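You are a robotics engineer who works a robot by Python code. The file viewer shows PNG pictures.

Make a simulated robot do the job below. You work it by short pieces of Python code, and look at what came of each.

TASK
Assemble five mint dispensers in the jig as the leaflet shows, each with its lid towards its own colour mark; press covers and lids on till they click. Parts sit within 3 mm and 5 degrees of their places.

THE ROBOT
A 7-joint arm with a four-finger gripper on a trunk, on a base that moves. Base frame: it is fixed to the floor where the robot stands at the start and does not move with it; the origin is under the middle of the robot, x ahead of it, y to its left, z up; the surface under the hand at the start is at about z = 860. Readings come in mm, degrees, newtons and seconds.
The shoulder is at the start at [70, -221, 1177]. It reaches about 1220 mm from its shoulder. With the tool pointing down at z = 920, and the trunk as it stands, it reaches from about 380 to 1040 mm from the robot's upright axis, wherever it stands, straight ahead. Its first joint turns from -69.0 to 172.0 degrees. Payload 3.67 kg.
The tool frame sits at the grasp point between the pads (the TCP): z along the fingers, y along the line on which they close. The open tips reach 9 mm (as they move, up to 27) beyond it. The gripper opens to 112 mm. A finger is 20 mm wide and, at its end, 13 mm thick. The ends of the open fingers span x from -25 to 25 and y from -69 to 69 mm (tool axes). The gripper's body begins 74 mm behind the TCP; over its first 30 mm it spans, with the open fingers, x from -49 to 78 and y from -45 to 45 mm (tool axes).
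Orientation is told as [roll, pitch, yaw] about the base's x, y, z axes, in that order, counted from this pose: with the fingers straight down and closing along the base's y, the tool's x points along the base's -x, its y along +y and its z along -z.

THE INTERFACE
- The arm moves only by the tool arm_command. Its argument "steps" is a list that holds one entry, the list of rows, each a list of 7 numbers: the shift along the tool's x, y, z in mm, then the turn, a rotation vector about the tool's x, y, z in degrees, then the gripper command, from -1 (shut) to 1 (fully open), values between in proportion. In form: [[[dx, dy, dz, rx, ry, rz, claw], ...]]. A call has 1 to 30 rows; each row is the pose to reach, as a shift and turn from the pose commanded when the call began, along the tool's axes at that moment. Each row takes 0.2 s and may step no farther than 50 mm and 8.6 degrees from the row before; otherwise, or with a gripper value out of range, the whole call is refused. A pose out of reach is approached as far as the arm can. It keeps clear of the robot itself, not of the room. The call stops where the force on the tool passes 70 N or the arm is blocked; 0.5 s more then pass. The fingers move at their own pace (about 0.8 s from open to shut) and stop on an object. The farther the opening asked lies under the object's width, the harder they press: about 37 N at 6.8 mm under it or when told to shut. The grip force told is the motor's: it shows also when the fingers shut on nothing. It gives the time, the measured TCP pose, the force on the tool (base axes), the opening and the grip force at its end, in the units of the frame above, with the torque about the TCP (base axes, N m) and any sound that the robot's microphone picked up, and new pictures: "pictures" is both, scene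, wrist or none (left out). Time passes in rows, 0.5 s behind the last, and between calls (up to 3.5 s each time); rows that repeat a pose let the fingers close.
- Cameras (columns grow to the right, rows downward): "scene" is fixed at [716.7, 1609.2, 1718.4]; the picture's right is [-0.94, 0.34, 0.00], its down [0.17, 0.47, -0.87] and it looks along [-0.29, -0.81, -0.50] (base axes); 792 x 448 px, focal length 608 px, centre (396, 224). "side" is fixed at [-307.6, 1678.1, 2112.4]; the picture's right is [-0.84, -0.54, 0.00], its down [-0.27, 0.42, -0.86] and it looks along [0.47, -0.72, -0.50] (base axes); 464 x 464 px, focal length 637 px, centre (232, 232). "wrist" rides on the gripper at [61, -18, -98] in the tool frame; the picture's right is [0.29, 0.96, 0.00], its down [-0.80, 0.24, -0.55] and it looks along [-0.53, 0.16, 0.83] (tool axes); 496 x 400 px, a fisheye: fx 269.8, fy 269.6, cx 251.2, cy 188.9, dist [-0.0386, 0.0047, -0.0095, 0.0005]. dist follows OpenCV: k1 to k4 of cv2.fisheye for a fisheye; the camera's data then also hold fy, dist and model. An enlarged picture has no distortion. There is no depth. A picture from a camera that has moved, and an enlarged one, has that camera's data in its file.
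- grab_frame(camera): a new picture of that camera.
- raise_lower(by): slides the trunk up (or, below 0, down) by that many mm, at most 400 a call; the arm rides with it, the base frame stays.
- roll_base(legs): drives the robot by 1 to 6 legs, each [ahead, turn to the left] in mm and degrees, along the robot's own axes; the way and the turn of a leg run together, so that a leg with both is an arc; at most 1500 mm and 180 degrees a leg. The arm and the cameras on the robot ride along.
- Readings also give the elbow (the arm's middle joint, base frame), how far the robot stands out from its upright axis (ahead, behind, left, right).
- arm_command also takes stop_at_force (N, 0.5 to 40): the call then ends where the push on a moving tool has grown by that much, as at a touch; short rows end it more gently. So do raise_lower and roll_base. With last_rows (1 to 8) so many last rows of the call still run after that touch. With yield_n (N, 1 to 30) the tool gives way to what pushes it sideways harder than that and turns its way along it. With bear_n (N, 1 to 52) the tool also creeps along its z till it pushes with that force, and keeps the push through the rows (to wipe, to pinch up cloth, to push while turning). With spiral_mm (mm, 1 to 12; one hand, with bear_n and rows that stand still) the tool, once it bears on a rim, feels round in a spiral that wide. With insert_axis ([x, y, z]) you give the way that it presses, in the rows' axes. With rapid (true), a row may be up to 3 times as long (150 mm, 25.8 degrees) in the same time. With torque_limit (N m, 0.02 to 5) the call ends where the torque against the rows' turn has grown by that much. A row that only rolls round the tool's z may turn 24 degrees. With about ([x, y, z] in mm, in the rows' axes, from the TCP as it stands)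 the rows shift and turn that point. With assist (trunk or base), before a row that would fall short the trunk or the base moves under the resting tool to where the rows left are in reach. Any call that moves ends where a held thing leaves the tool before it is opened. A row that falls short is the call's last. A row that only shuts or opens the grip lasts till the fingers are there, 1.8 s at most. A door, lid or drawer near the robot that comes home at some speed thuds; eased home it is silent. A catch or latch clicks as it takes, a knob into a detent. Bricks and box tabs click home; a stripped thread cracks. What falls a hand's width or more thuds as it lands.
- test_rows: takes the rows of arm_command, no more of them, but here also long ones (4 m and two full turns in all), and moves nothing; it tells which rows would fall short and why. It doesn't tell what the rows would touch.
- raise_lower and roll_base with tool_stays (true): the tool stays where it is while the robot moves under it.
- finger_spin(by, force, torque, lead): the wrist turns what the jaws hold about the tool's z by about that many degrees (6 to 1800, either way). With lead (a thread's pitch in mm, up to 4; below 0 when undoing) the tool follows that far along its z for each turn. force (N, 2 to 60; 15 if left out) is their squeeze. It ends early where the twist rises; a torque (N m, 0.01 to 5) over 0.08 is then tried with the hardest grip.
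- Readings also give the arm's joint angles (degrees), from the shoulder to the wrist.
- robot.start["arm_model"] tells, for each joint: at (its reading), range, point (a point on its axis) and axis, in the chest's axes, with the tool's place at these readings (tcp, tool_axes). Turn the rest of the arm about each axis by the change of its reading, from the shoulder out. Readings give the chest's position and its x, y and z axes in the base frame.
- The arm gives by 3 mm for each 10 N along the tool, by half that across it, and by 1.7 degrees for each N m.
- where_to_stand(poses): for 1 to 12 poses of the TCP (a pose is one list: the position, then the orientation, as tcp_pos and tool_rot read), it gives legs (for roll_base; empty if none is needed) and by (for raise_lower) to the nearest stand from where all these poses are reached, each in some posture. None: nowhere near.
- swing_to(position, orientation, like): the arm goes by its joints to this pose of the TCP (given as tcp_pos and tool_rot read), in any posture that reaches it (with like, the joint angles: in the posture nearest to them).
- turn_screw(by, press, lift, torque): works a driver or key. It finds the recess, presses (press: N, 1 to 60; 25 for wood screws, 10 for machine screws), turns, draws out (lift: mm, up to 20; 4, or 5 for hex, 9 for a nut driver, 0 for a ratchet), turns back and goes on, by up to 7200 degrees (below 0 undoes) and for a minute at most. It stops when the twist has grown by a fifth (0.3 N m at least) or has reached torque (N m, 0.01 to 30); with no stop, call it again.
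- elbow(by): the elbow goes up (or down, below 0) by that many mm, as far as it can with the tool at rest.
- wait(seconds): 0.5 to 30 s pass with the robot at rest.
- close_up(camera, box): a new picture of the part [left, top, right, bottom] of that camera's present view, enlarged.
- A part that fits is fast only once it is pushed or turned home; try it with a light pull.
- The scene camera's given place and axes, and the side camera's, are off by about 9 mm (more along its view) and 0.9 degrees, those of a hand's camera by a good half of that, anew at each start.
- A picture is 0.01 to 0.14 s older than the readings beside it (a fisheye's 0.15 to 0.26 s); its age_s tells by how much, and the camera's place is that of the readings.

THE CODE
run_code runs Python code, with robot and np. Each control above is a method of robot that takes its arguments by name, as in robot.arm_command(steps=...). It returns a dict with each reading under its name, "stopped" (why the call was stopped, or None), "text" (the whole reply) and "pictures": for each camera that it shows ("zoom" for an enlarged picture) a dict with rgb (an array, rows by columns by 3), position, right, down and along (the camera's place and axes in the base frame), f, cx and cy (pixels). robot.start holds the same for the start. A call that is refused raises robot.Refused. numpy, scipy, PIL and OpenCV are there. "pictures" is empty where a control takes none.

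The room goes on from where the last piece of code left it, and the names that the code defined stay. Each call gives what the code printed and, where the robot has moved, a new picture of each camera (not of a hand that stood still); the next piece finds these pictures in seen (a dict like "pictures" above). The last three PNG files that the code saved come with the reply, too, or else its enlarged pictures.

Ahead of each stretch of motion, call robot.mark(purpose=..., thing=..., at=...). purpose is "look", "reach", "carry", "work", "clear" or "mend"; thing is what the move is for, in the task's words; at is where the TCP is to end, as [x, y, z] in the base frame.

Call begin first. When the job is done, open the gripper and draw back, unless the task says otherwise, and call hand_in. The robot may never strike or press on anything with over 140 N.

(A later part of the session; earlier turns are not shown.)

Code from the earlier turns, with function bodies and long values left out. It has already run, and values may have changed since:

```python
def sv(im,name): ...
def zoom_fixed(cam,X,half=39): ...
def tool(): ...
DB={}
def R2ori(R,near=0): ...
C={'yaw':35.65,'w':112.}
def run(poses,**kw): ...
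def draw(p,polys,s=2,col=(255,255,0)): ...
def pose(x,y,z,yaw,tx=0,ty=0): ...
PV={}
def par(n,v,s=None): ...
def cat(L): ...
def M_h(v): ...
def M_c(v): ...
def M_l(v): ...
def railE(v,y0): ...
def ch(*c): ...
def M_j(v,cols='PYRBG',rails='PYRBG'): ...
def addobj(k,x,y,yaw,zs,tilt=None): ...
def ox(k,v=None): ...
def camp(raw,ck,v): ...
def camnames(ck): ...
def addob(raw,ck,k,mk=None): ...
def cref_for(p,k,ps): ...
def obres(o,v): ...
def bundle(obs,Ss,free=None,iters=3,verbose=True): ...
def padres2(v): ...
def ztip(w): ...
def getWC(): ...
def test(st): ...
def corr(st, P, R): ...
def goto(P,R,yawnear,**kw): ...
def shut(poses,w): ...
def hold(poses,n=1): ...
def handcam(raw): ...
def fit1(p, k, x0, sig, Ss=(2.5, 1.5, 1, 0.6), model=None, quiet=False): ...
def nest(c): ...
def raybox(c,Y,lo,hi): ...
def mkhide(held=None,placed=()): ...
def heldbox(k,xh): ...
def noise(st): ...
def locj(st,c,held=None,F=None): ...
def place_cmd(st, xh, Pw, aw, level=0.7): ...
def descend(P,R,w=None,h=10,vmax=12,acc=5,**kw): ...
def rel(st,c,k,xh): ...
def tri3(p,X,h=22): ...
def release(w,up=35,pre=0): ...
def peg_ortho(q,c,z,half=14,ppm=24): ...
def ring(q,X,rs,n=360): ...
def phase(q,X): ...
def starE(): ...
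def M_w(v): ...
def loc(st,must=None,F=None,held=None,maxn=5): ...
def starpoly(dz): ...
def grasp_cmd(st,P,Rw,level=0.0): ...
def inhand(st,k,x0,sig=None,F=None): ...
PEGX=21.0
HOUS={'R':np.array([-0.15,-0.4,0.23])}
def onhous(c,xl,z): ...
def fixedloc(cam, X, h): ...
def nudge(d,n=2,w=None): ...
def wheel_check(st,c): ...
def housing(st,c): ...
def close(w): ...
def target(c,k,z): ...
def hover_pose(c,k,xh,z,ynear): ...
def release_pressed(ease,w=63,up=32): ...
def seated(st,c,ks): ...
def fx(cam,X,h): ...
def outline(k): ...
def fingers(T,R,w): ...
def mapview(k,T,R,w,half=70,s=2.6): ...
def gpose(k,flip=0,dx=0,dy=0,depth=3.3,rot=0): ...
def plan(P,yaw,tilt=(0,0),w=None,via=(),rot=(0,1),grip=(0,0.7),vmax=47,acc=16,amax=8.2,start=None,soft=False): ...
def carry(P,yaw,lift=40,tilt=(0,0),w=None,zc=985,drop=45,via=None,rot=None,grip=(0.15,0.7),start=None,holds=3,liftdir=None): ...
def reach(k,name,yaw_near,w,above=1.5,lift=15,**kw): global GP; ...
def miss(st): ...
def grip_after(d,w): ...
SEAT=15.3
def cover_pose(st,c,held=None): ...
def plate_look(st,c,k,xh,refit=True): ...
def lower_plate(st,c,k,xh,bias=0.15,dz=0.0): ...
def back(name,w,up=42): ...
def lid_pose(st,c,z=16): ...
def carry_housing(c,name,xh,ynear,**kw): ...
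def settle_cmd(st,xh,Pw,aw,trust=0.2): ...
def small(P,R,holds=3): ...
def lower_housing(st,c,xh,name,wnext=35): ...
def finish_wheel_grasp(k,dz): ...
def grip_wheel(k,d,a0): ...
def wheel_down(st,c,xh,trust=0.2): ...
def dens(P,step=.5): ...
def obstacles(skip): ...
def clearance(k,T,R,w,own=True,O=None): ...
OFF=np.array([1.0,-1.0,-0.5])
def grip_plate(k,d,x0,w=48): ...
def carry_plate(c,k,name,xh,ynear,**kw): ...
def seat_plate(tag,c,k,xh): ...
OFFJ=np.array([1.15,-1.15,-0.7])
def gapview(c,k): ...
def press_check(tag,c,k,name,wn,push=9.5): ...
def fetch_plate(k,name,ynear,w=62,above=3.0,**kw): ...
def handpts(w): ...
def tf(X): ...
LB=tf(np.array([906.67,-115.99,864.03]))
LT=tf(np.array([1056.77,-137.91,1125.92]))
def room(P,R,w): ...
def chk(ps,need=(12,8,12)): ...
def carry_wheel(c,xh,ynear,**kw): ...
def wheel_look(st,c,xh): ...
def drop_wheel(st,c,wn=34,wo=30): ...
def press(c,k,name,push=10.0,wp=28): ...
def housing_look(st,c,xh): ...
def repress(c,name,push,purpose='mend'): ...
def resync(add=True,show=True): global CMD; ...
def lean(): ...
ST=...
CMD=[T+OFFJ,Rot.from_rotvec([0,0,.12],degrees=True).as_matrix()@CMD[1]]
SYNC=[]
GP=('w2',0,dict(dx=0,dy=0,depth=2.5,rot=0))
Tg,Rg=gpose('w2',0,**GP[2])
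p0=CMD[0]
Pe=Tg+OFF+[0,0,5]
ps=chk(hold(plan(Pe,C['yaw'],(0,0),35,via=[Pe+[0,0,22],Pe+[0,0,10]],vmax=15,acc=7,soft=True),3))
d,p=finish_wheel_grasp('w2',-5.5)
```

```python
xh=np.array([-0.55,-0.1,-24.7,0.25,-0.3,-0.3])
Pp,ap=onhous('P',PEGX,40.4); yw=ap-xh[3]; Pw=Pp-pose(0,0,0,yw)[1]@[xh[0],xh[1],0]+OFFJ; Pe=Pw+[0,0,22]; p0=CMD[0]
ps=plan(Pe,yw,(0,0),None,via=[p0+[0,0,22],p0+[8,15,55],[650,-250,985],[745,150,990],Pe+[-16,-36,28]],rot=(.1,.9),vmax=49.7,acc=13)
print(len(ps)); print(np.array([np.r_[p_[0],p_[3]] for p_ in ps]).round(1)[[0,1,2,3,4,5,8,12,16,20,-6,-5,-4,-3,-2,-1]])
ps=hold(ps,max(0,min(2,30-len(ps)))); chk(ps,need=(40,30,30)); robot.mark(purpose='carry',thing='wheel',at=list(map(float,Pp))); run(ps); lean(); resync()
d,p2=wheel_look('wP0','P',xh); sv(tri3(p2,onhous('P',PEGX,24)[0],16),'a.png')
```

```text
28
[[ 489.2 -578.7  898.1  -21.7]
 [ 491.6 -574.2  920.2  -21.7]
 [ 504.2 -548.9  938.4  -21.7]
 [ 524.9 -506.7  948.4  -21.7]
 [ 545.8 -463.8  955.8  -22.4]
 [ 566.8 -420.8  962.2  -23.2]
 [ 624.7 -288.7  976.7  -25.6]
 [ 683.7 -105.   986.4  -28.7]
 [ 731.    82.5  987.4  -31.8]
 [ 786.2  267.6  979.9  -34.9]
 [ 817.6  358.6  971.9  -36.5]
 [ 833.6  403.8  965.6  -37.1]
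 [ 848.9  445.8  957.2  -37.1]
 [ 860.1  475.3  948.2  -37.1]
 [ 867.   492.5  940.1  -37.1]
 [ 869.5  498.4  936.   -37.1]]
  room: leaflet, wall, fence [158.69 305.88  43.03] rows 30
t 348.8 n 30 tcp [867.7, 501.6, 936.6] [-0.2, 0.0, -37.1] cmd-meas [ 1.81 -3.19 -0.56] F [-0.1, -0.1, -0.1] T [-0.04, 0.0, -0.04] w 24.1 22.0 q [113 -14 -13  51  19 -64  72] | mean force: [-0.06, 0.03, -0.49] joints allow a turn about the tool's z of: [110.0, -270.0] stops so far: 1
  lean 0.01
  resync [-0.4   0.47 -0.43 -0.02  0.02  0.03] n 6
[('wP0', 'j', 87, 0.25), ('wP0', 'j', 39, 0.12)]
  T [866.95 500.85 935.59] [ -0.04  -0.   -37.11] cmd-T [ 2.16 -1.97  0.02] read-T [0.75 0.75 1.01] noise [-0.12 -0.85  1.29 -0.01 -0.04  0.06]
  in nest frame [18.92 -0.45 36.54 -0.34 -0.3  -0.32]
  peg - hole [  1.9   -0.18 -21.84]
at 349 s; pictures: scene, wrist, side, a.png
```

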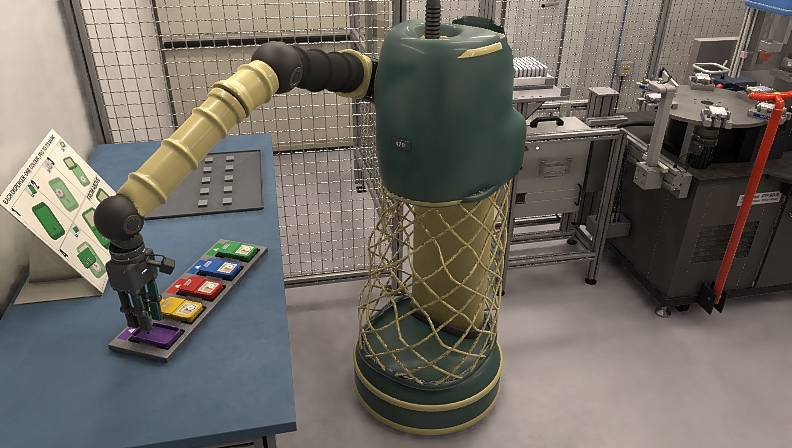

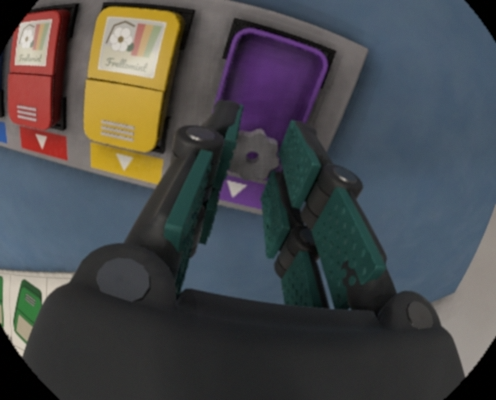

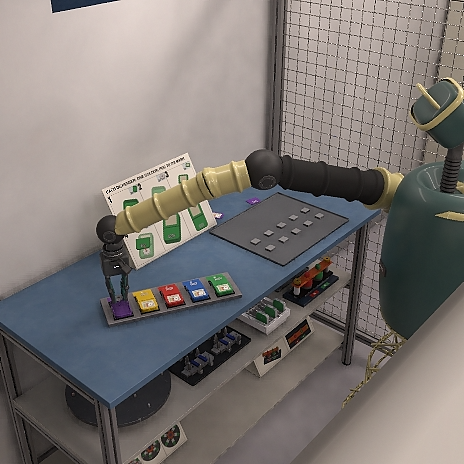

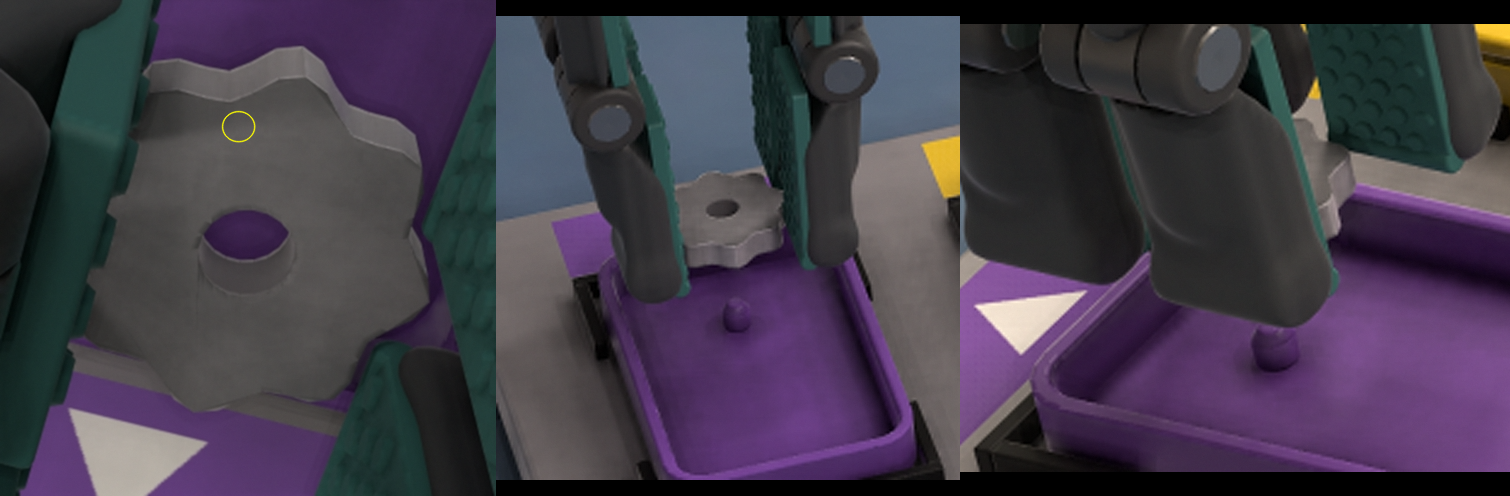

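```python
T,Rt=test('wP0'); Pe=(Pw+(CMD[0]+np.r_[d[:2],Pp[2]-T[2]]))/2+[0,0,1.3]; print(Pe-CMD[0])
run(hold(plan(Pe,C['yaw'],(0,0),None,via=[Pe+[0,0,12],Pe+[0,0,6]],vmax=9,acc=5,soft=True),3)); resync()
d,p2=wheel_look('wP1','P',xh); sv(tri3(p2,onhous('P',PEGX,14)[0],14),'a.png')
```

```text
[  0.91  -0.87 -19.9 ]
t 350.2 n 7 tcp [868.4, 499.6, 915.9] [-0.2, 0.0, -37.1] cmd-meas [ 1.62 -1.59 -0.19] F [0.1, -0.6, -0.3] T [0.01, -0.01, -0.01] w 24.1 21.8 q [112 -14 -13  51  19 -63  72] | mean force: [0.08, -0.1, -0.04] joints allow a turn about the tool's z of: [110.0, -270.0] stops so far: 1
  resync [-0.11  0.1  -0.39 -0.02  0.02  0.01] n 7
[('wP1', 'j', 73, 0.22), ('wP1', 'j', 36, 0.1)]
  T [868.18 499.3  916.2 ] [  0.07   0.04 -37.09] cmd-T [ 1.73 -1.2  -0.88] read-T [ 0.22  0.3  -0.3 ] noise [-0.65 -0.4   0.11 -0.01  0.01  0.04]
  in nest frame [20.81 -0.91 17.15 -0.23 -0.26 -0.31]
  peg - hole [ 0.02  0.28 -2.45]
at 350 s; pictures: scene, wrist, side, a.png
```

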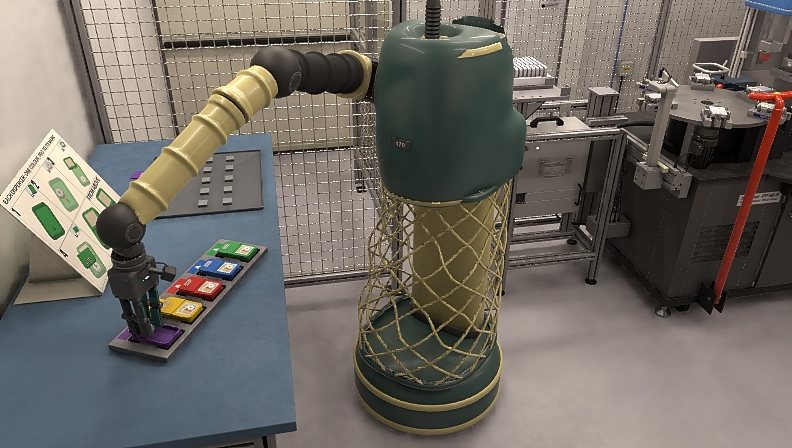

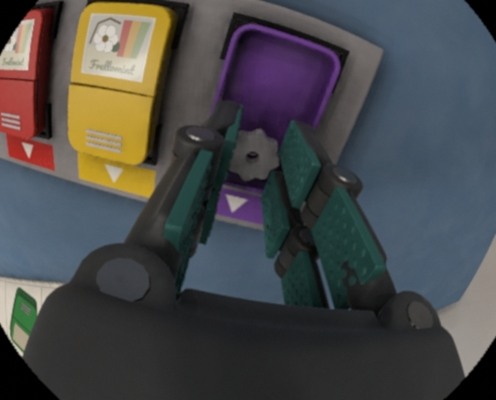

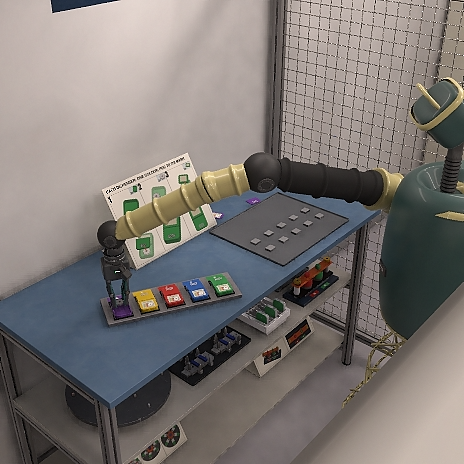

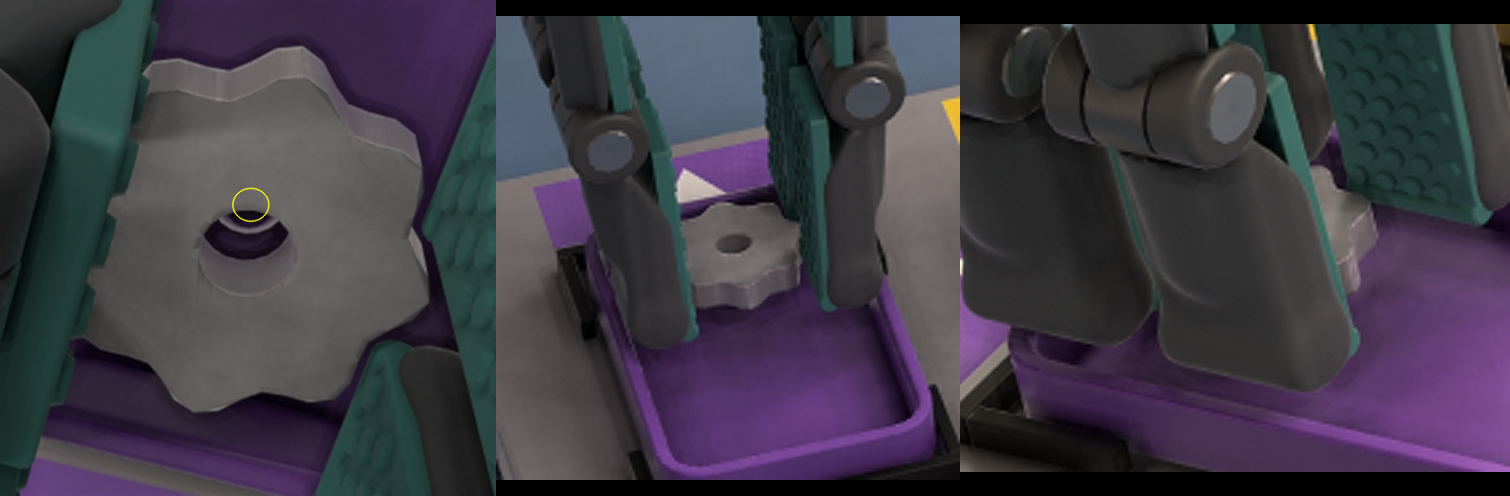

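```python
h=drop_wheel('wP4','P',40,31); resync(); print(h)
for flip in(0,1):
  for dx in(0,-5,-10,-15,5,10,15):
    T,R=gpose('cP',flip,depth=3,dx=dx); print(flip,dx,R2ori(R,0)[0].round(1),room(T,R,61).round(1),clearance('cP',T,R,61))
```

```text
t 352.0 n 7 tcp [869.1, 499.7, 947.9] [-0.2, 0.0, -37.1] cmd-meas [ 0.81 -1.6  -0.59] F [-0.3, 0.5, 0.0] T [0.01, -0.01, 0.01] w 40.5 0.1 q [114 -14 -12  51  19 -64  72] | joints allow a turn about the tool's z of: [110.0, -270.0] stops so far: 1
[('wP4', 'j', 110, 0.18), ('wP4', 'j', 54, 0.06)]
  T [869.1  499.32 947.87] [  0.08   0.04 -37.09] cmd-T [ 0.81 -1.21 -0.56] read-T [-0.    0.38  0.03] noise [ 0.77 -0.5  -0.6  -0.   -0.03  0.07]
   w1 [867.92 499.69 883.52   8.13  -0.03   0.35] sd [0.15 0.06 0.44 0.26 0.66 0.64] n [80] med [0.32]
  wheel in nest [20.93 -0.69  9.17]
   hP [851.17 512.28 886.91 -36.83  -0.2   -0.14] sd [0.05 0.05 0.16 0.11 0.23 0.25] n [82] med [0.17]
  housing P [-0.02 -0.55 -0.3 ] top 12.570474134835308
  resync [ 0.1   0.05 -0.22 -0.01  0.01 -0.  ] n 8
[-0.02 -0.55 -0.3 ]
0 0 105.1 [  0.2 106.8 474.1] {'cP': 3.5}
0 -5 105.1 [  4.8 104.8 469.5] {'cP': 3.5}
0 -10 105.1 [  5.5 102.9 464.9] {'cP': 3.5}
0 -15 105.1 [  8.6 100.9 460.3] {'cP': 3.5}
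0 5 105.1 [ -4.4 108.8 478.7] {'cP': 3.5}
0 10 105.1 [ -9.  110.8 483.3] {'rim': 11.5, 'cP': 3.5}
0 15 105.1 [-13.6 112.7 487.9] {'rim': 9.5, 'cP': 3.5}
1 0 -74.9 [  0.2 127.2 506.4] {'cP': 3.5}
1 -5 -74.9 [ -4.4 129.1 511. ] {'cP': 3.5}
1 -10 -74.9 [ -9.  131.1 515.6] {'rim': 11.5, 'cP': 3.5}
1 -15 -74.9 [-13.6 133.1 520.2] {'rim': 9.5, 'cP': 3.5}
1 5 -74.9 [  4.8 125.2 501.8] {'cP': 3.5}
1 10 -74.9 [  9.4 123.2 497.2] {'cP': 3.5}
1 15 -74.9 [ 14.  121.3 492.6] {'cP': 3.5}
at 352 s; pictures: scene, wrist, side, a.png
```

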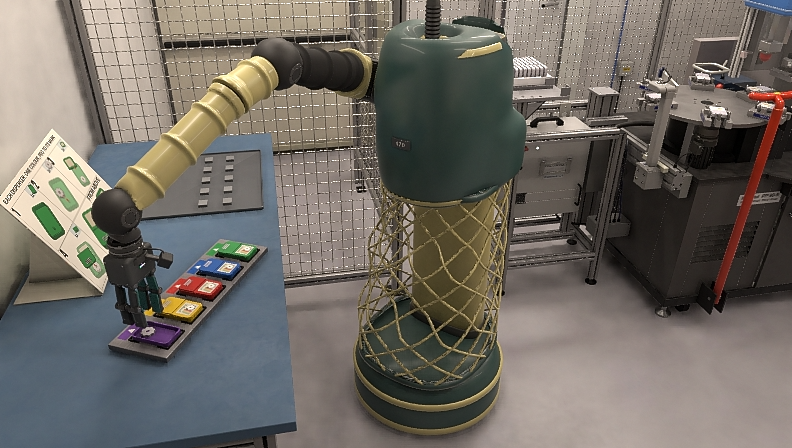

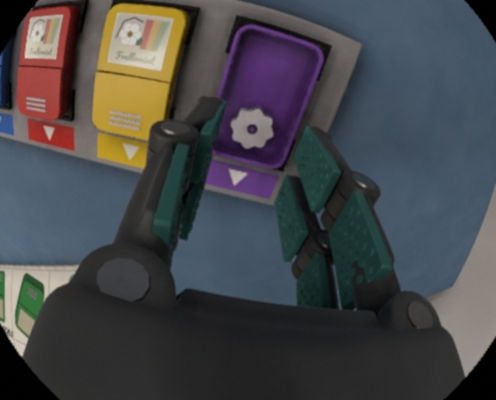

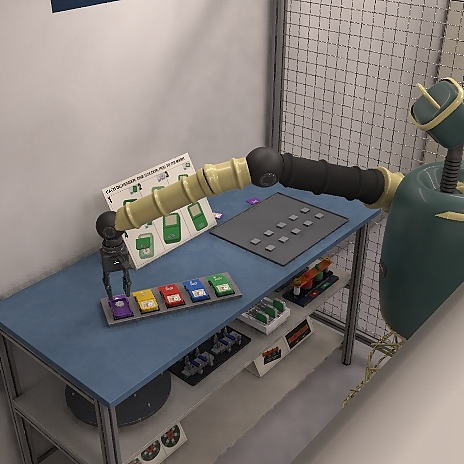

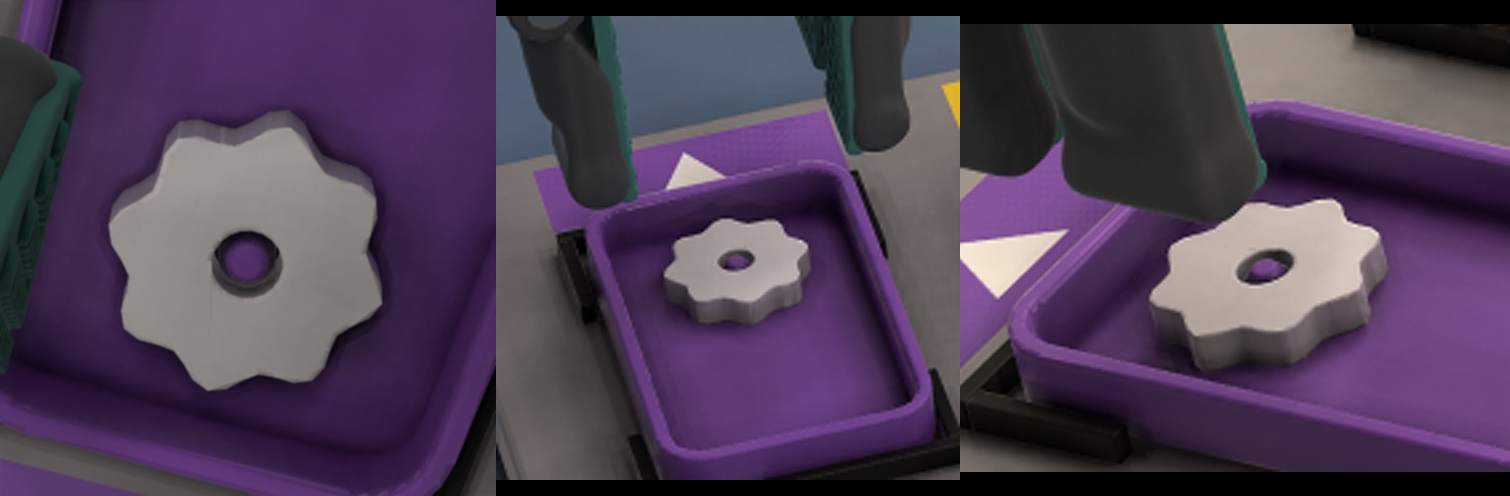

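```python
HOUS['P']=(HOUS['P']+h)/2
T,R=gpose('cP',1,depth=2.8,dx=20); y,t=R2ori(R,-70); print(T,y,room(T,R,61),clearance('cP',T,R,61))
p0=CMD[0]; Pe=T+OFF+[0,0,4]
ps=plan(Pe,y,(0,0),61,via=[p0+[-25,-40,25],[775,200,985],[810,-170,980],Pe+[-22,-45,62],Pe+[0,-6,32],Pe+[0,0,15]],rot=(.15,.8),vmax=47,acc=14,soft=True)
r=np.array([room(p_[0]-OFF,p_[1],p_[2]) for p_ in ps]); print(len(ps)); print(np.array([np.r_[p_[0],p_[3],r_[0]] for p_,r_ in zip(ps,r)]).round(1))
ims=[]
for cam,h_ in(('side',40),('scene',40)):
    z=zoom_fixed(cam,ox('cP')[:3]+[0,20,70],h_); q=camp(z,cam,PV)
    def untf(Y):
        from scipy.optimize import fsolve
        return fsolve(lambda X:tf(X[None]-[2.3,-3,0])[0]-Y,[950,0,900.])
    e1,e2=untf(np.array(LB,float)),untf(np.array([LT[0],LB[1],LT[2]],float))
    X=T+handpts(61)@R.T
    ims.append(draw(q,[np.array([e1,e2])]+[X[i:i+1]+np.array([[-1,0,0],[1,0,0]]) for i in range(len(X))],2))
sv(np.hstack([ims[0][:448],ims[1],mapview('cP',T,R,61,half=80,s=2.8)]),'a.png'); print(e1,e2)
```

```text
[ 956.88 -193.17  886.99] -74.94928852684478 [ 18.57 119.29 488.02] {'cP': 3.5}
24
[[ 865.1  489.7  951.7  -37.1  195.9]
 [ 855.3  469.   959.6  -37.1  188.6]
 [ 842.1  434.6  967.7  -37.1  178.9]
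 [ 828.1  392.   973.7  -37.1  170.6]
 [ 815.4  348.7  977.4  -39.   156. ]
 [ 804.   304.9  979.7  -42.   152.1]
 [ 795.7  260.4  981.2  -45.   153.4]
 [ 790.3  215.5  982.3  -48.   152. ]
 [ 787.4  170.3  982.9  -50.9  148.3]
 [ 786.7  125.1  983.2  -53.9  142.5]
 [ 787.9   79.8  983.1  -56.9  135. ]
 [ 790.8   34.6  982.7  -59.9  126. ]
 [ 795.2  -10.4  982.1  -62.8  115.6]
 [ 801.7  -55.2  981.   -65.8  103.3]
 [ 811.2  -99.4  979.2  -68.8   88.2]
 [ 825.2 -142.3  976.4  -71.8   78.9]
 [ 847.  -181.6  971.8  -74.7   68. ]
 [ 881.5 -209.2  964.3  -74.9   57.6]
 [ 921.9 -225.4  952.5  -74.9   59.6]
 [ 950.5 -213.2  932.3  -74.9   38.5]
 [ 957.9 -196.8  912.9  -74.9   21.2]
 [ 957.9 -194.4  898.7  -74.9   18.8]
 [ 957.9 -194.2  892.4  -74.9   18.6]
 [ 957.9 -194.2  890.5  -74.9   18.6]]
Traceback (most recent call last):
  File "code158", line 16, in <module>
    sv(np.hstack([ims[0][:448],ims[1],mapview('cP',T,R,61,half=80,s=2.8)]),'a.png'); print(e1,e2)
       ~~~~~~~~~^^^^^^^^^^^^^^^^^^^^^^^^^^^^^^^^^^^^^^^^^^^^^^^^^^^^^^^^^^
ValueError: all the input array dimensions except for the concatenation axis must match exactly, but along dimension 0, the array at index 0 has size 448 and the array at index 1 has size 896
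at 352 s; pictures: 1068_zoom.png, 1069_zoom.png
```

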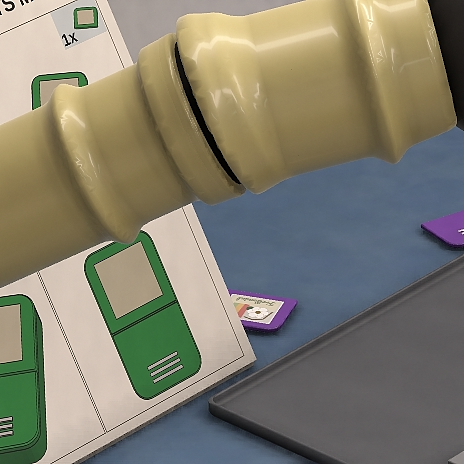

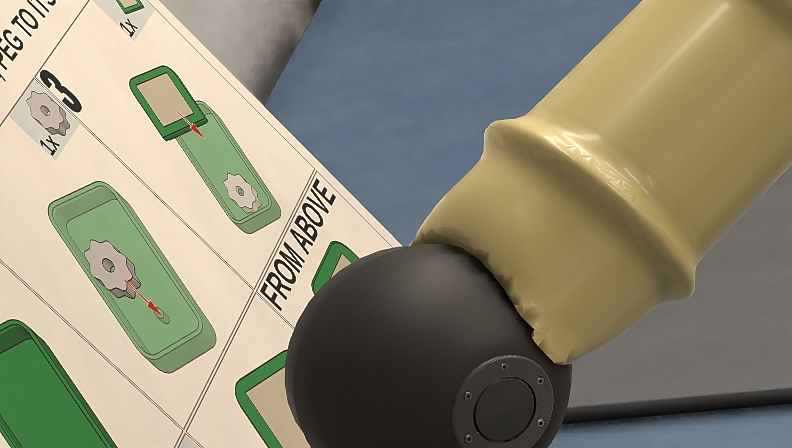

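```python
print(e1,e2); sv(np.hstack([ims[0][:896],ims[1]])[::2,::2].copy(),'a.png')
F=DB['cBa']['F']; q=camp(F,'cBa',PV); L=np.linspace(e1,e2,30)
sv(draw(q,[L],2),'b.png')
```

```text
[ 908.97 -118.99  864.03] [1059.13 -140.52 1125.92]
at 352 s; pictures: a.png, b.png
```

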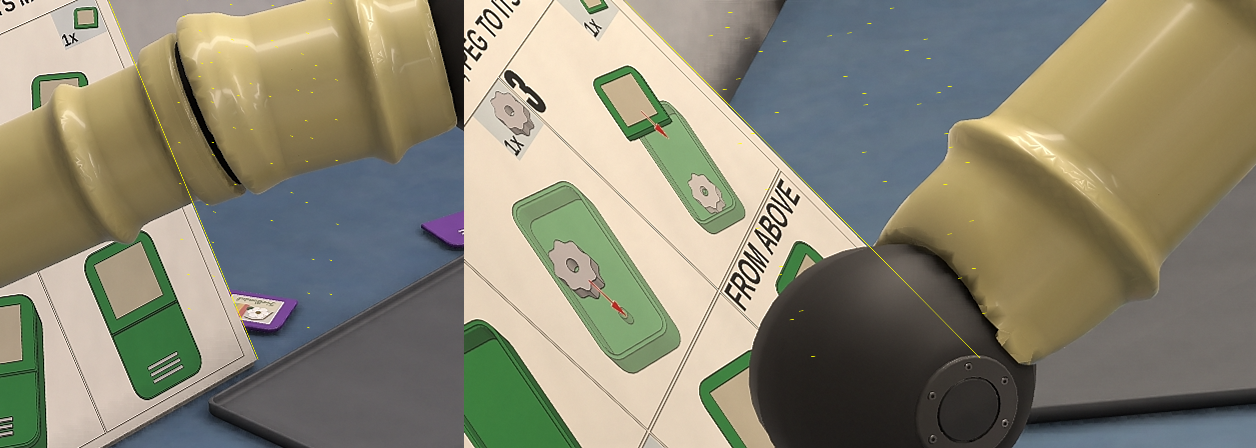

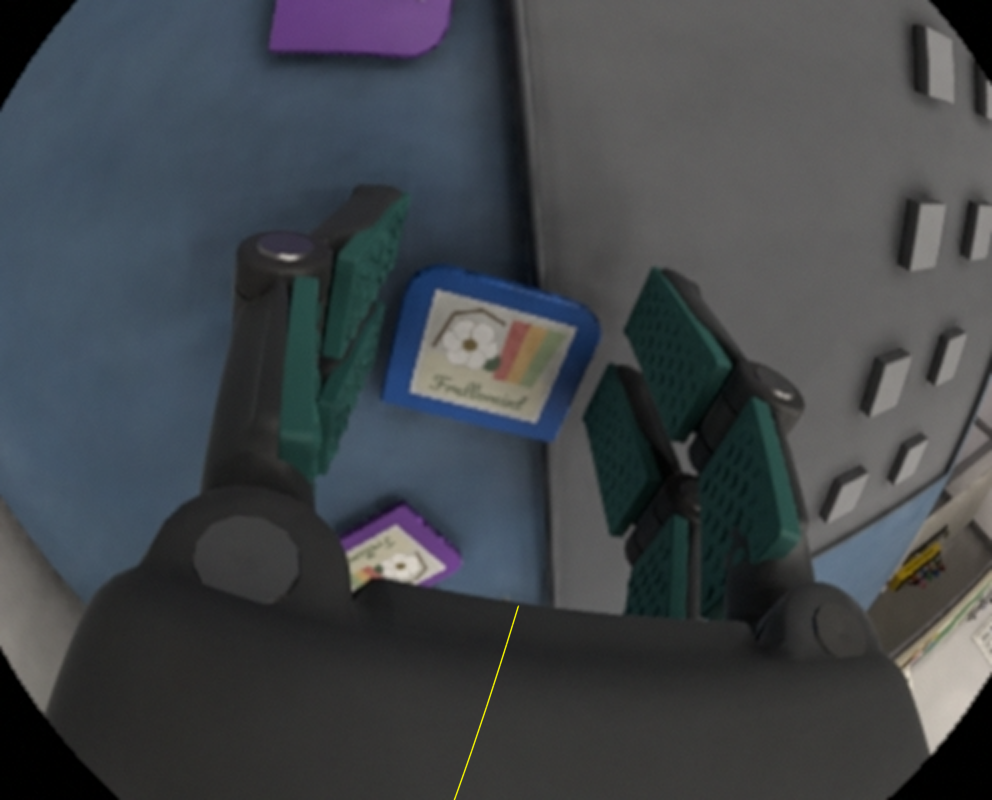

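```python
GP=('cP',1,dict(dx=20,dy=0,depth=2.8,rot=0)); Tg,Rg=gpose('cP',1,**GP[2])
ps=plan(Pe,y,(0,0),61,via=[p0+[-25,-40,25],[775,200,985],[810,-170,980],Pe+[-22,-45,62],Pe+[0,-8,32],Pe+[0,-1,15]],rot=(.15,.8),vmax=45,acc=14,soft=True)
ps=chk(hold(ps,3),need=(15,30,30)); robot.mark(purpose='reach',thing='purple cover',at=list(map(float,Tg))); run(ps); lean(); resync()
d,p=miss('cPa'); sv(tri3(p,ox('cP')[:3]+[0,0,60],30),'a.png')
```

```text
room: leaflet, wall, fence [ 18.57 118.68 452.09] rows 27
t 357.5 n 27 tcp [956.7, -194.3, 893.8] [0.1, 0.0, -75.1] cmd-meas [ 1.18  0.13 -3.31] F [0.1, 0.4, 0.6] T [-0.02, -0.02, 0.03] w 60.6 0.1 q [129  23 -34  87  21 -41  56] | mean force: [-0.15, -0.08, 0.12] joints allow a turn about the tool's z of: [140.0, -280.0] stops so far: 1
  lean 0.04
  resync [ 0.01 -0.18  0.41 -0.01 -0.04 -0.01] n 9
[('cPa', 'cP', 114, 0.41)]
  T [ 957.18 -193.84  891.33] [  0.31  -0.06 -74.99] cmd-T [ 0.71 -0.51 -0.44] read-T [-0.48 -0.46  2.47] noise [-0.54 -1.12 -1.53 -0.03  0.01 -0.03] sd [0.16 0.16 0.14]
  miss (hand axes) [-0.72 -0.1  -4.35] rot [-0.31  0.06  0.08]
   cP [ 951.64 -173.82  864.43  105.15    0.72    0.52] sd [0.05 0.05 0.18 0.14 0.34 0.45] n [114] med [0.31]
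  free fit - map [-0.05  0.04  0.35  0.06  0.72  0.52]
at 358 s; pictures: scene, wrist, side, a.png
```

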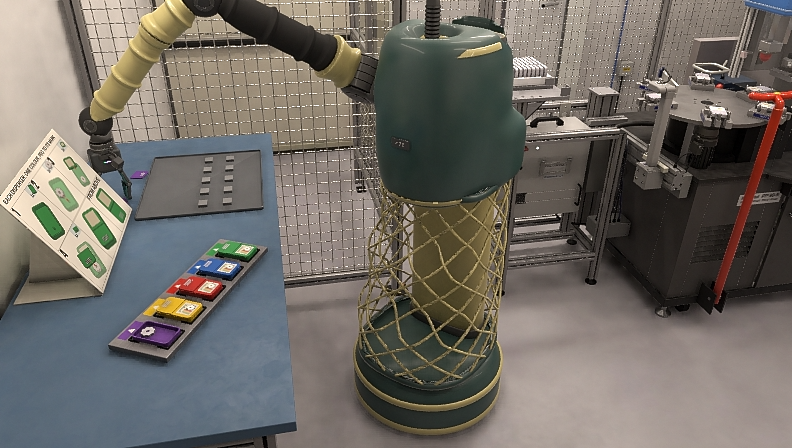

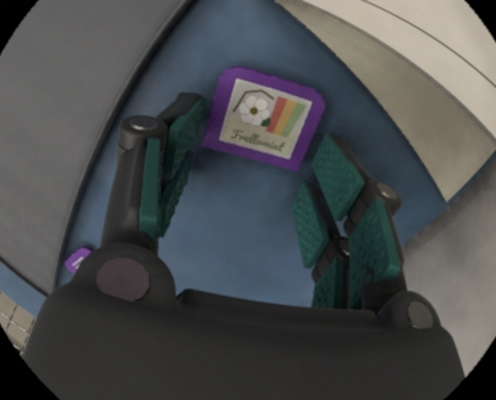

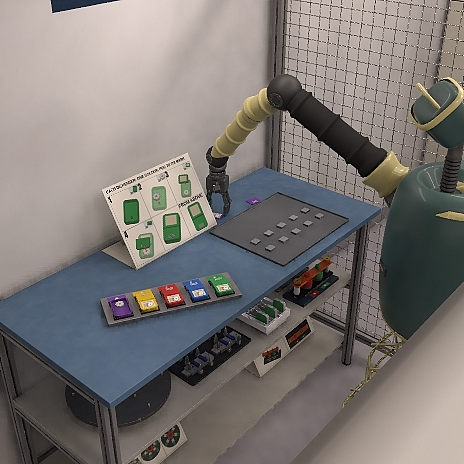

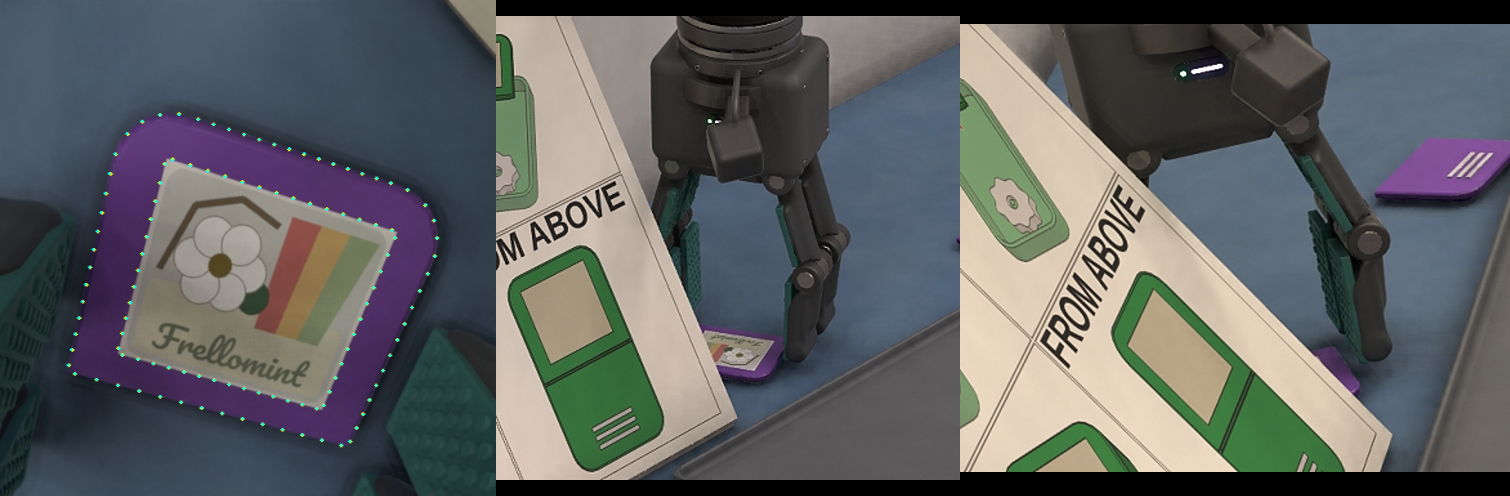

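```python
Tg,Rg=gpose('cP',1,**GP[2]); dd=(d+(Tg+OFF-CMD[0]))/2; print(dd)
run(small(CMD[0]+dd,CMD[1],holds=2)); resync(); d,p=miss('cPb'); dz=d[2]
if abs(dz)<1.6 and np.linalg.norm(d)<3 and abs(ST['force'][2])<3:
    xh=grip_plate('cP',np.array([0,0,1.])*dz*(abs(dz)>.7),[-20,0,-22.9,180,0,0]); print(xh)
```

```text
[-0.14  0.43 -4.38]
t 358.6 n 5 tcp [956.9, -192.7, 889.0] [0.1, 0.0, -75.1] cmd-meas [ 0.85 -1.23 -2.48] F [0.3, 0.1, 0.2] T [0.0, 0.0, -0.02] w 60.6 0.0 q [129  23 -34  87  21 -41  56] | mean force: [-0.16, 0.01, 0.17] joints allow a turn about the tool's z of: [140.0, -280.0] stops so far: 1
  resync [ 0.05  0.01  0.19 -0.   -0.02 -0.  ] n 10
[('cPb', 'cP', 114, 0.46)]
  T [ 957.19 -193.25  887.14] [  0.19  -0.1  -75.01] cmd-T [ 0.61 -0.67 -0.43] read-T [-0.29  0.55  1.86] noise [-0.43 -0.7  -0.63 -0.02 -0.01 -0.02] sd [0.16 0.15 0.14]
  miss (hand axes) [-0.16 -0.26 -0.16] rot [-0.19  0.1   0.12]
   cP [ 951.67 -173.8   864.43  105.02    0.49    0.94] sd [0.05 0.05 0.18 0.14 0.33 0.44] n [114] med [0.35]
  free fit - map [-0.02  0.06  0.34 -0.09  0.49  0.94]
t 359.5 n 1 tcp [956.5, -192.9, 888.4] [0.1, 0.1, -75.1] cmd-meas [ 1.3  -1.02 -1.69] F [-0.3, -0.2, 0.7] T [0.02, 0.02, 0.03] w 54.1 25.3 q [129  23 -34  87  21 -41  56] | mean force: [-0.24, -0.18, 0.48] joints allow a turn about the tool's z of: [140.0, -280.0] stops so far: 1
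   cP [-20.15  -0.16 -22.18 180.15  -0.77   0.94] sd [0.05 0.05 0.19 0.15 0.43 0.34] n [96] med [0.35]
[-20.15  -0.16 -22.18 180.15  -0.77   0.94]
at 359 s; pictures: scene, wrist, side, a.png
```

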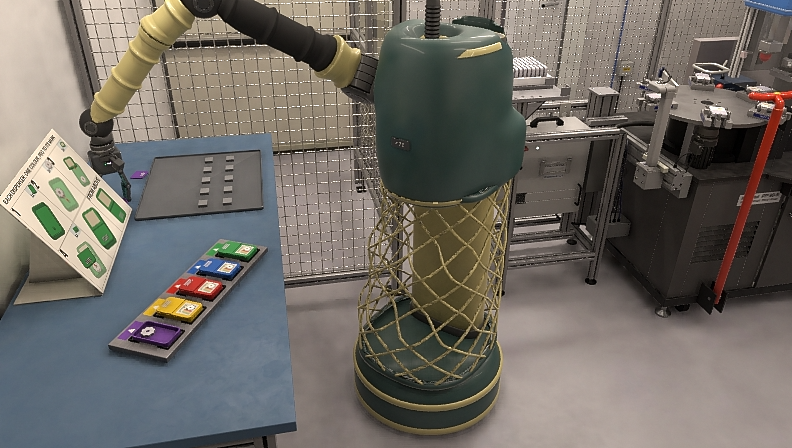

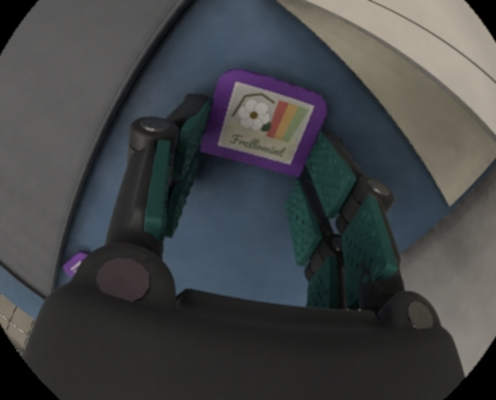

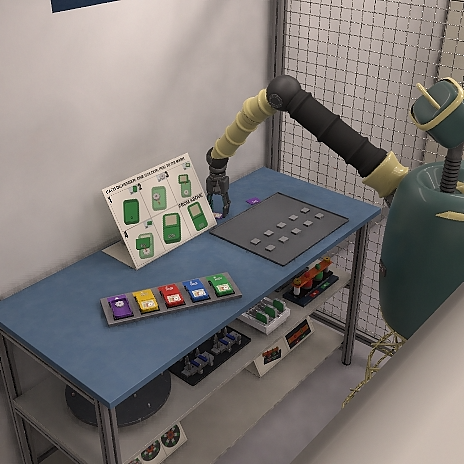

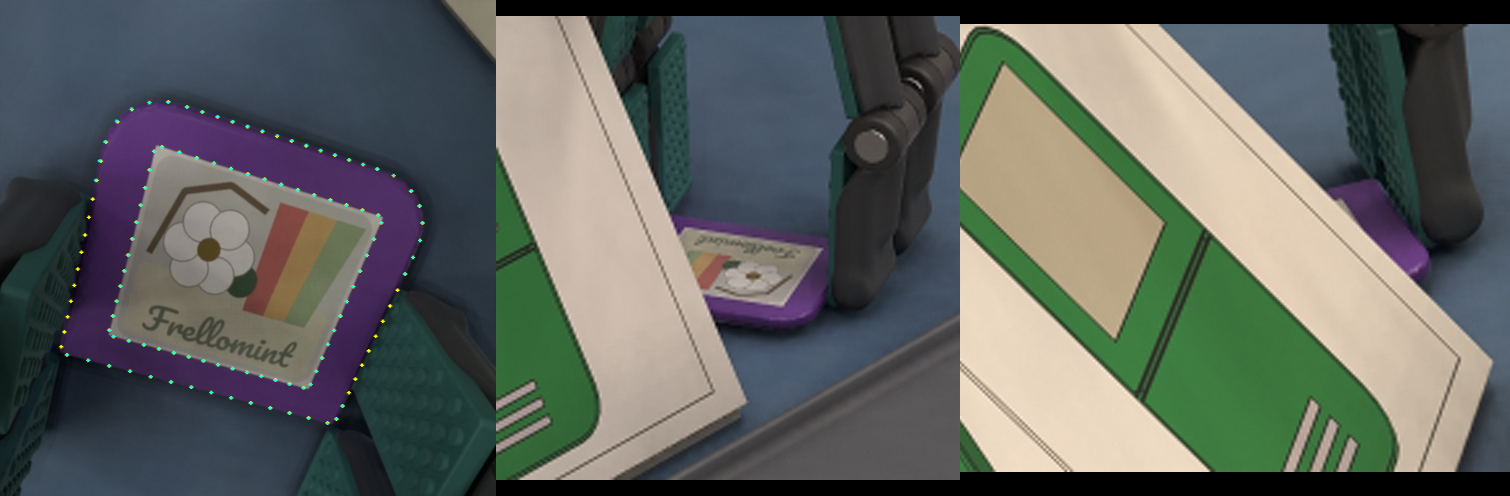

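```python
xh=np.array([-20.15,-0.12,-22.45,180.1,-0.3,0.3]); p0=CMD[0]
Pt,a=target('P','cP',SEAT+8); yw=(a-xh[3]+180)%360-180; Pe=Pt-pose(0,0,0,yw)[1]@xh[:3]+OFFJ; print(Pe,yw)
ps=plan(Pe,yw,(0,0),None,via=[p0+[0,-1,15],p0+[0,-8,34],p0+[-22,-45,64],[810,-170,980],[775,200,985],Pe+[-14,-30,58],Pe+[0,0,42],Pe+[0,0,22]],rot=(.25,.85),vmax=47,acc=14,soft=True)
ps=chk(hold(ps,min(4,30-len(ps))),need=(15,30,30)); robot.mark(purpose='carry',thing='purple cover',at=list(map(float,Pe-OFFJ-[0,0,7]))); run(ps); resync()
x2,p2=plate_look('cP0','P','cP',xh); print(x2-xh); sv(tri3(p2,target('P','cP',18)[0],14),'a.png')
```

```text
[851.55 511.83 919.39] -36.93415876894926
  room: leaflet, wall, fence [ 19.45 119.32 453.48] rows 29
t 365.3 n 29 tcp [849.9, 514.4, 921.1] [-0.1, 0.0, -36.8] cmd-meas [ 1.65 -2.57 -1.71] F [-0.1, 0.6, -0.5] T [-0.02, -0.01, 0.0] w 54.1 21.8 q [113 -14  -9  52  16 -62  74] | mean force: [0.19, -0.18, -0.45] joints allow a turn about the tool's z of: [100.0, -270.0] stops so far: 1
  resync [-0.1   0.15  0.04  0.    0.    0.01] n 11
   cP [-20.05  -0.1  -22.53 180.17  -0.64   0.63] sd [0.05 0.04 0.17 0.13 0.34 0.27] n [73] med [0.22]
[('cP0', 'j', 87, 0.18), ('cP0', 'j', 37, 0.1)]
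  T [850.08 513.75 920.23] [  0.05   0.03 -36.81] cmd-T [ 1.38 -1.78 -0.79] read-T [-0.18  0.65  0.87] noise [-0.15  0.8   0.14  0.02 -0.01  0.13]
  in nest frame [-21.83   0.01  23.37   0.59  -0.67 179.89]
  part - seat [-0.63  0.43  8.07] yaw 0.1860066319169107
[ 0.1   0.02 -0.08  0.07 -0.34  0.33]
at 365 s; pictures: scene, wrist, side, a.png
```

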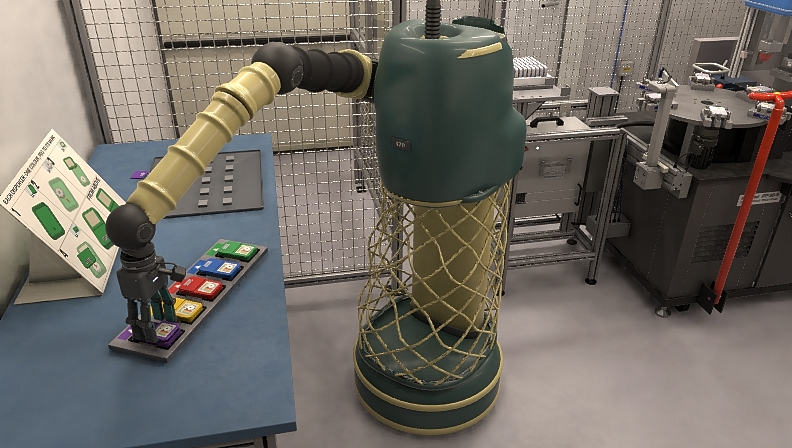

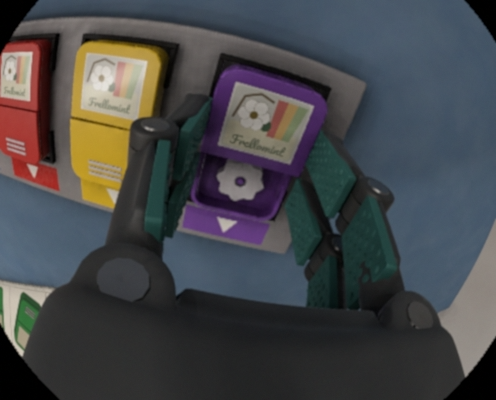

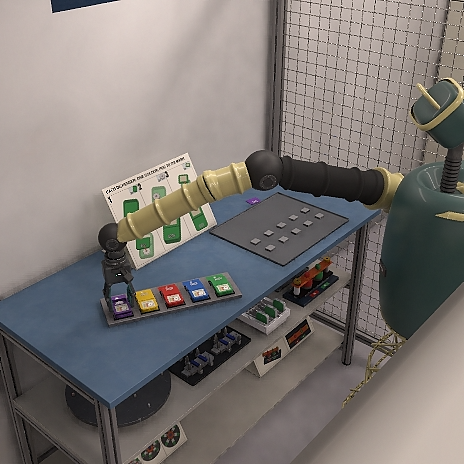

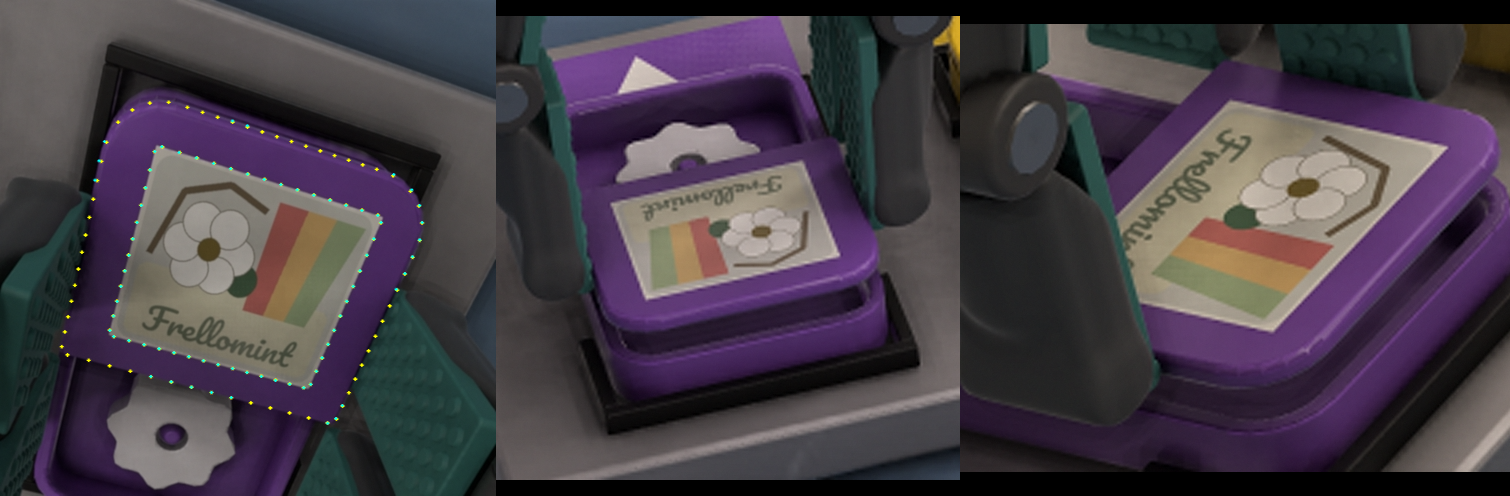

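```python
xh=(xh+x2)/2; c,k='P','cP'; Pt,a=target(c,k,SEAT)
P,R=settle_cmd('cP0',xh,Pt+[0,0,4.8],a,trust=.6); print(P-CMD[0]); run(small(P,R)); x2,p2=plate_look('cP2',c,k,xh,False)
run(lower_plate('cP2',c,k,xh,bias=0,dz=0.4)); x2,p2=plate_look('cP3',c,k,xh,False); sv(tri3(p2,target(c,k,16)[0],14),'a.png')
```

```text
[ 0.18 -0.53 -3.29]
t 366.6 n 6 tcp [849.2, 513.2, 916.0] [-0.1, 0.0, -36.8] cmd-meas [ 2.43 -1.76  0.15] F [-0.3, 0.1, -0.5] T [0.05, -0.01, 0.02] w 54.1 21.9 q [112 -14  -9  52  16 -62  74] | mean force: [-0.16, 0.03, -0.09] joints allow a turn about the tool's z of: [100.0, -270.0] stops so far: 1
   cP [-20.1   -0.11 -22.36 180.14  -0.7    0.75] sd [0.05 0.04 0.17 0.13 0.34 0.28] n [77] med [0.32]
[('cP2', 'j', 83, 0.22), ('cP2', 'j', 34, 0.11)]
  T [850.22 512.63 916.97] [  0.09  -0.03 -36.74] cmd-T [ 1.42 -1.19 -0.83] read-T [-1.02  0.57 -0.97] noise [ 0.93 -0.4  -0.39  0.03 -0.03  0.09]
  in nest frame [-21.07  -0.84  20.13   0.38  -0.43 179.93]
  part - seat [ 0.12 -0.41  4.83] yaw 0.22599704419749855
  shift [ 0.1   0.34 -4.83]
t 368.1 n 7 tcp [850.5, 512.3, 913.9] [0.0, -0.1, -37.2] cmd-meas [ 1.23 -0.52 -2.18] F [0.4, -0.4, 2.4] T [-0.03, -0.1, -0.01] w 54.1 22.0 q [112 -14  -9  52  16 -61  75] | mean force: [0.7, -0.51, 1.93] joints allow a turn about the tool's z of: [100.0, -270.0] heard: snap stops so far: 1
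   cP [-20.06  -0.1  -22.44 180.18  -0.62   0.62] sd [0.06 0.04 0.17 0.13 0.34 0.28] n [72] med [0.24]
[('cP3', 'j', 84, 0.18), ('cP3', 'j', 35, 0.13)]
  T [850.22 513.23 913.15] [  0.08  -0.13 -37.29] cmd-T [ 1.51 -1.45 -1.44] read-T [ 0.28 -0.93  0.75] noise [ 0.12  0.29 -0.31  0.    0.01  0.1 ]
  in nest frame [-21.39  -0.16  16.28   0.38  -0.34 179.37]
  part - seat [-0.19  0.26  0.98] yaw -0.32698103101759557
at 368 s; pictures: scene, wrist, side, a.png
```

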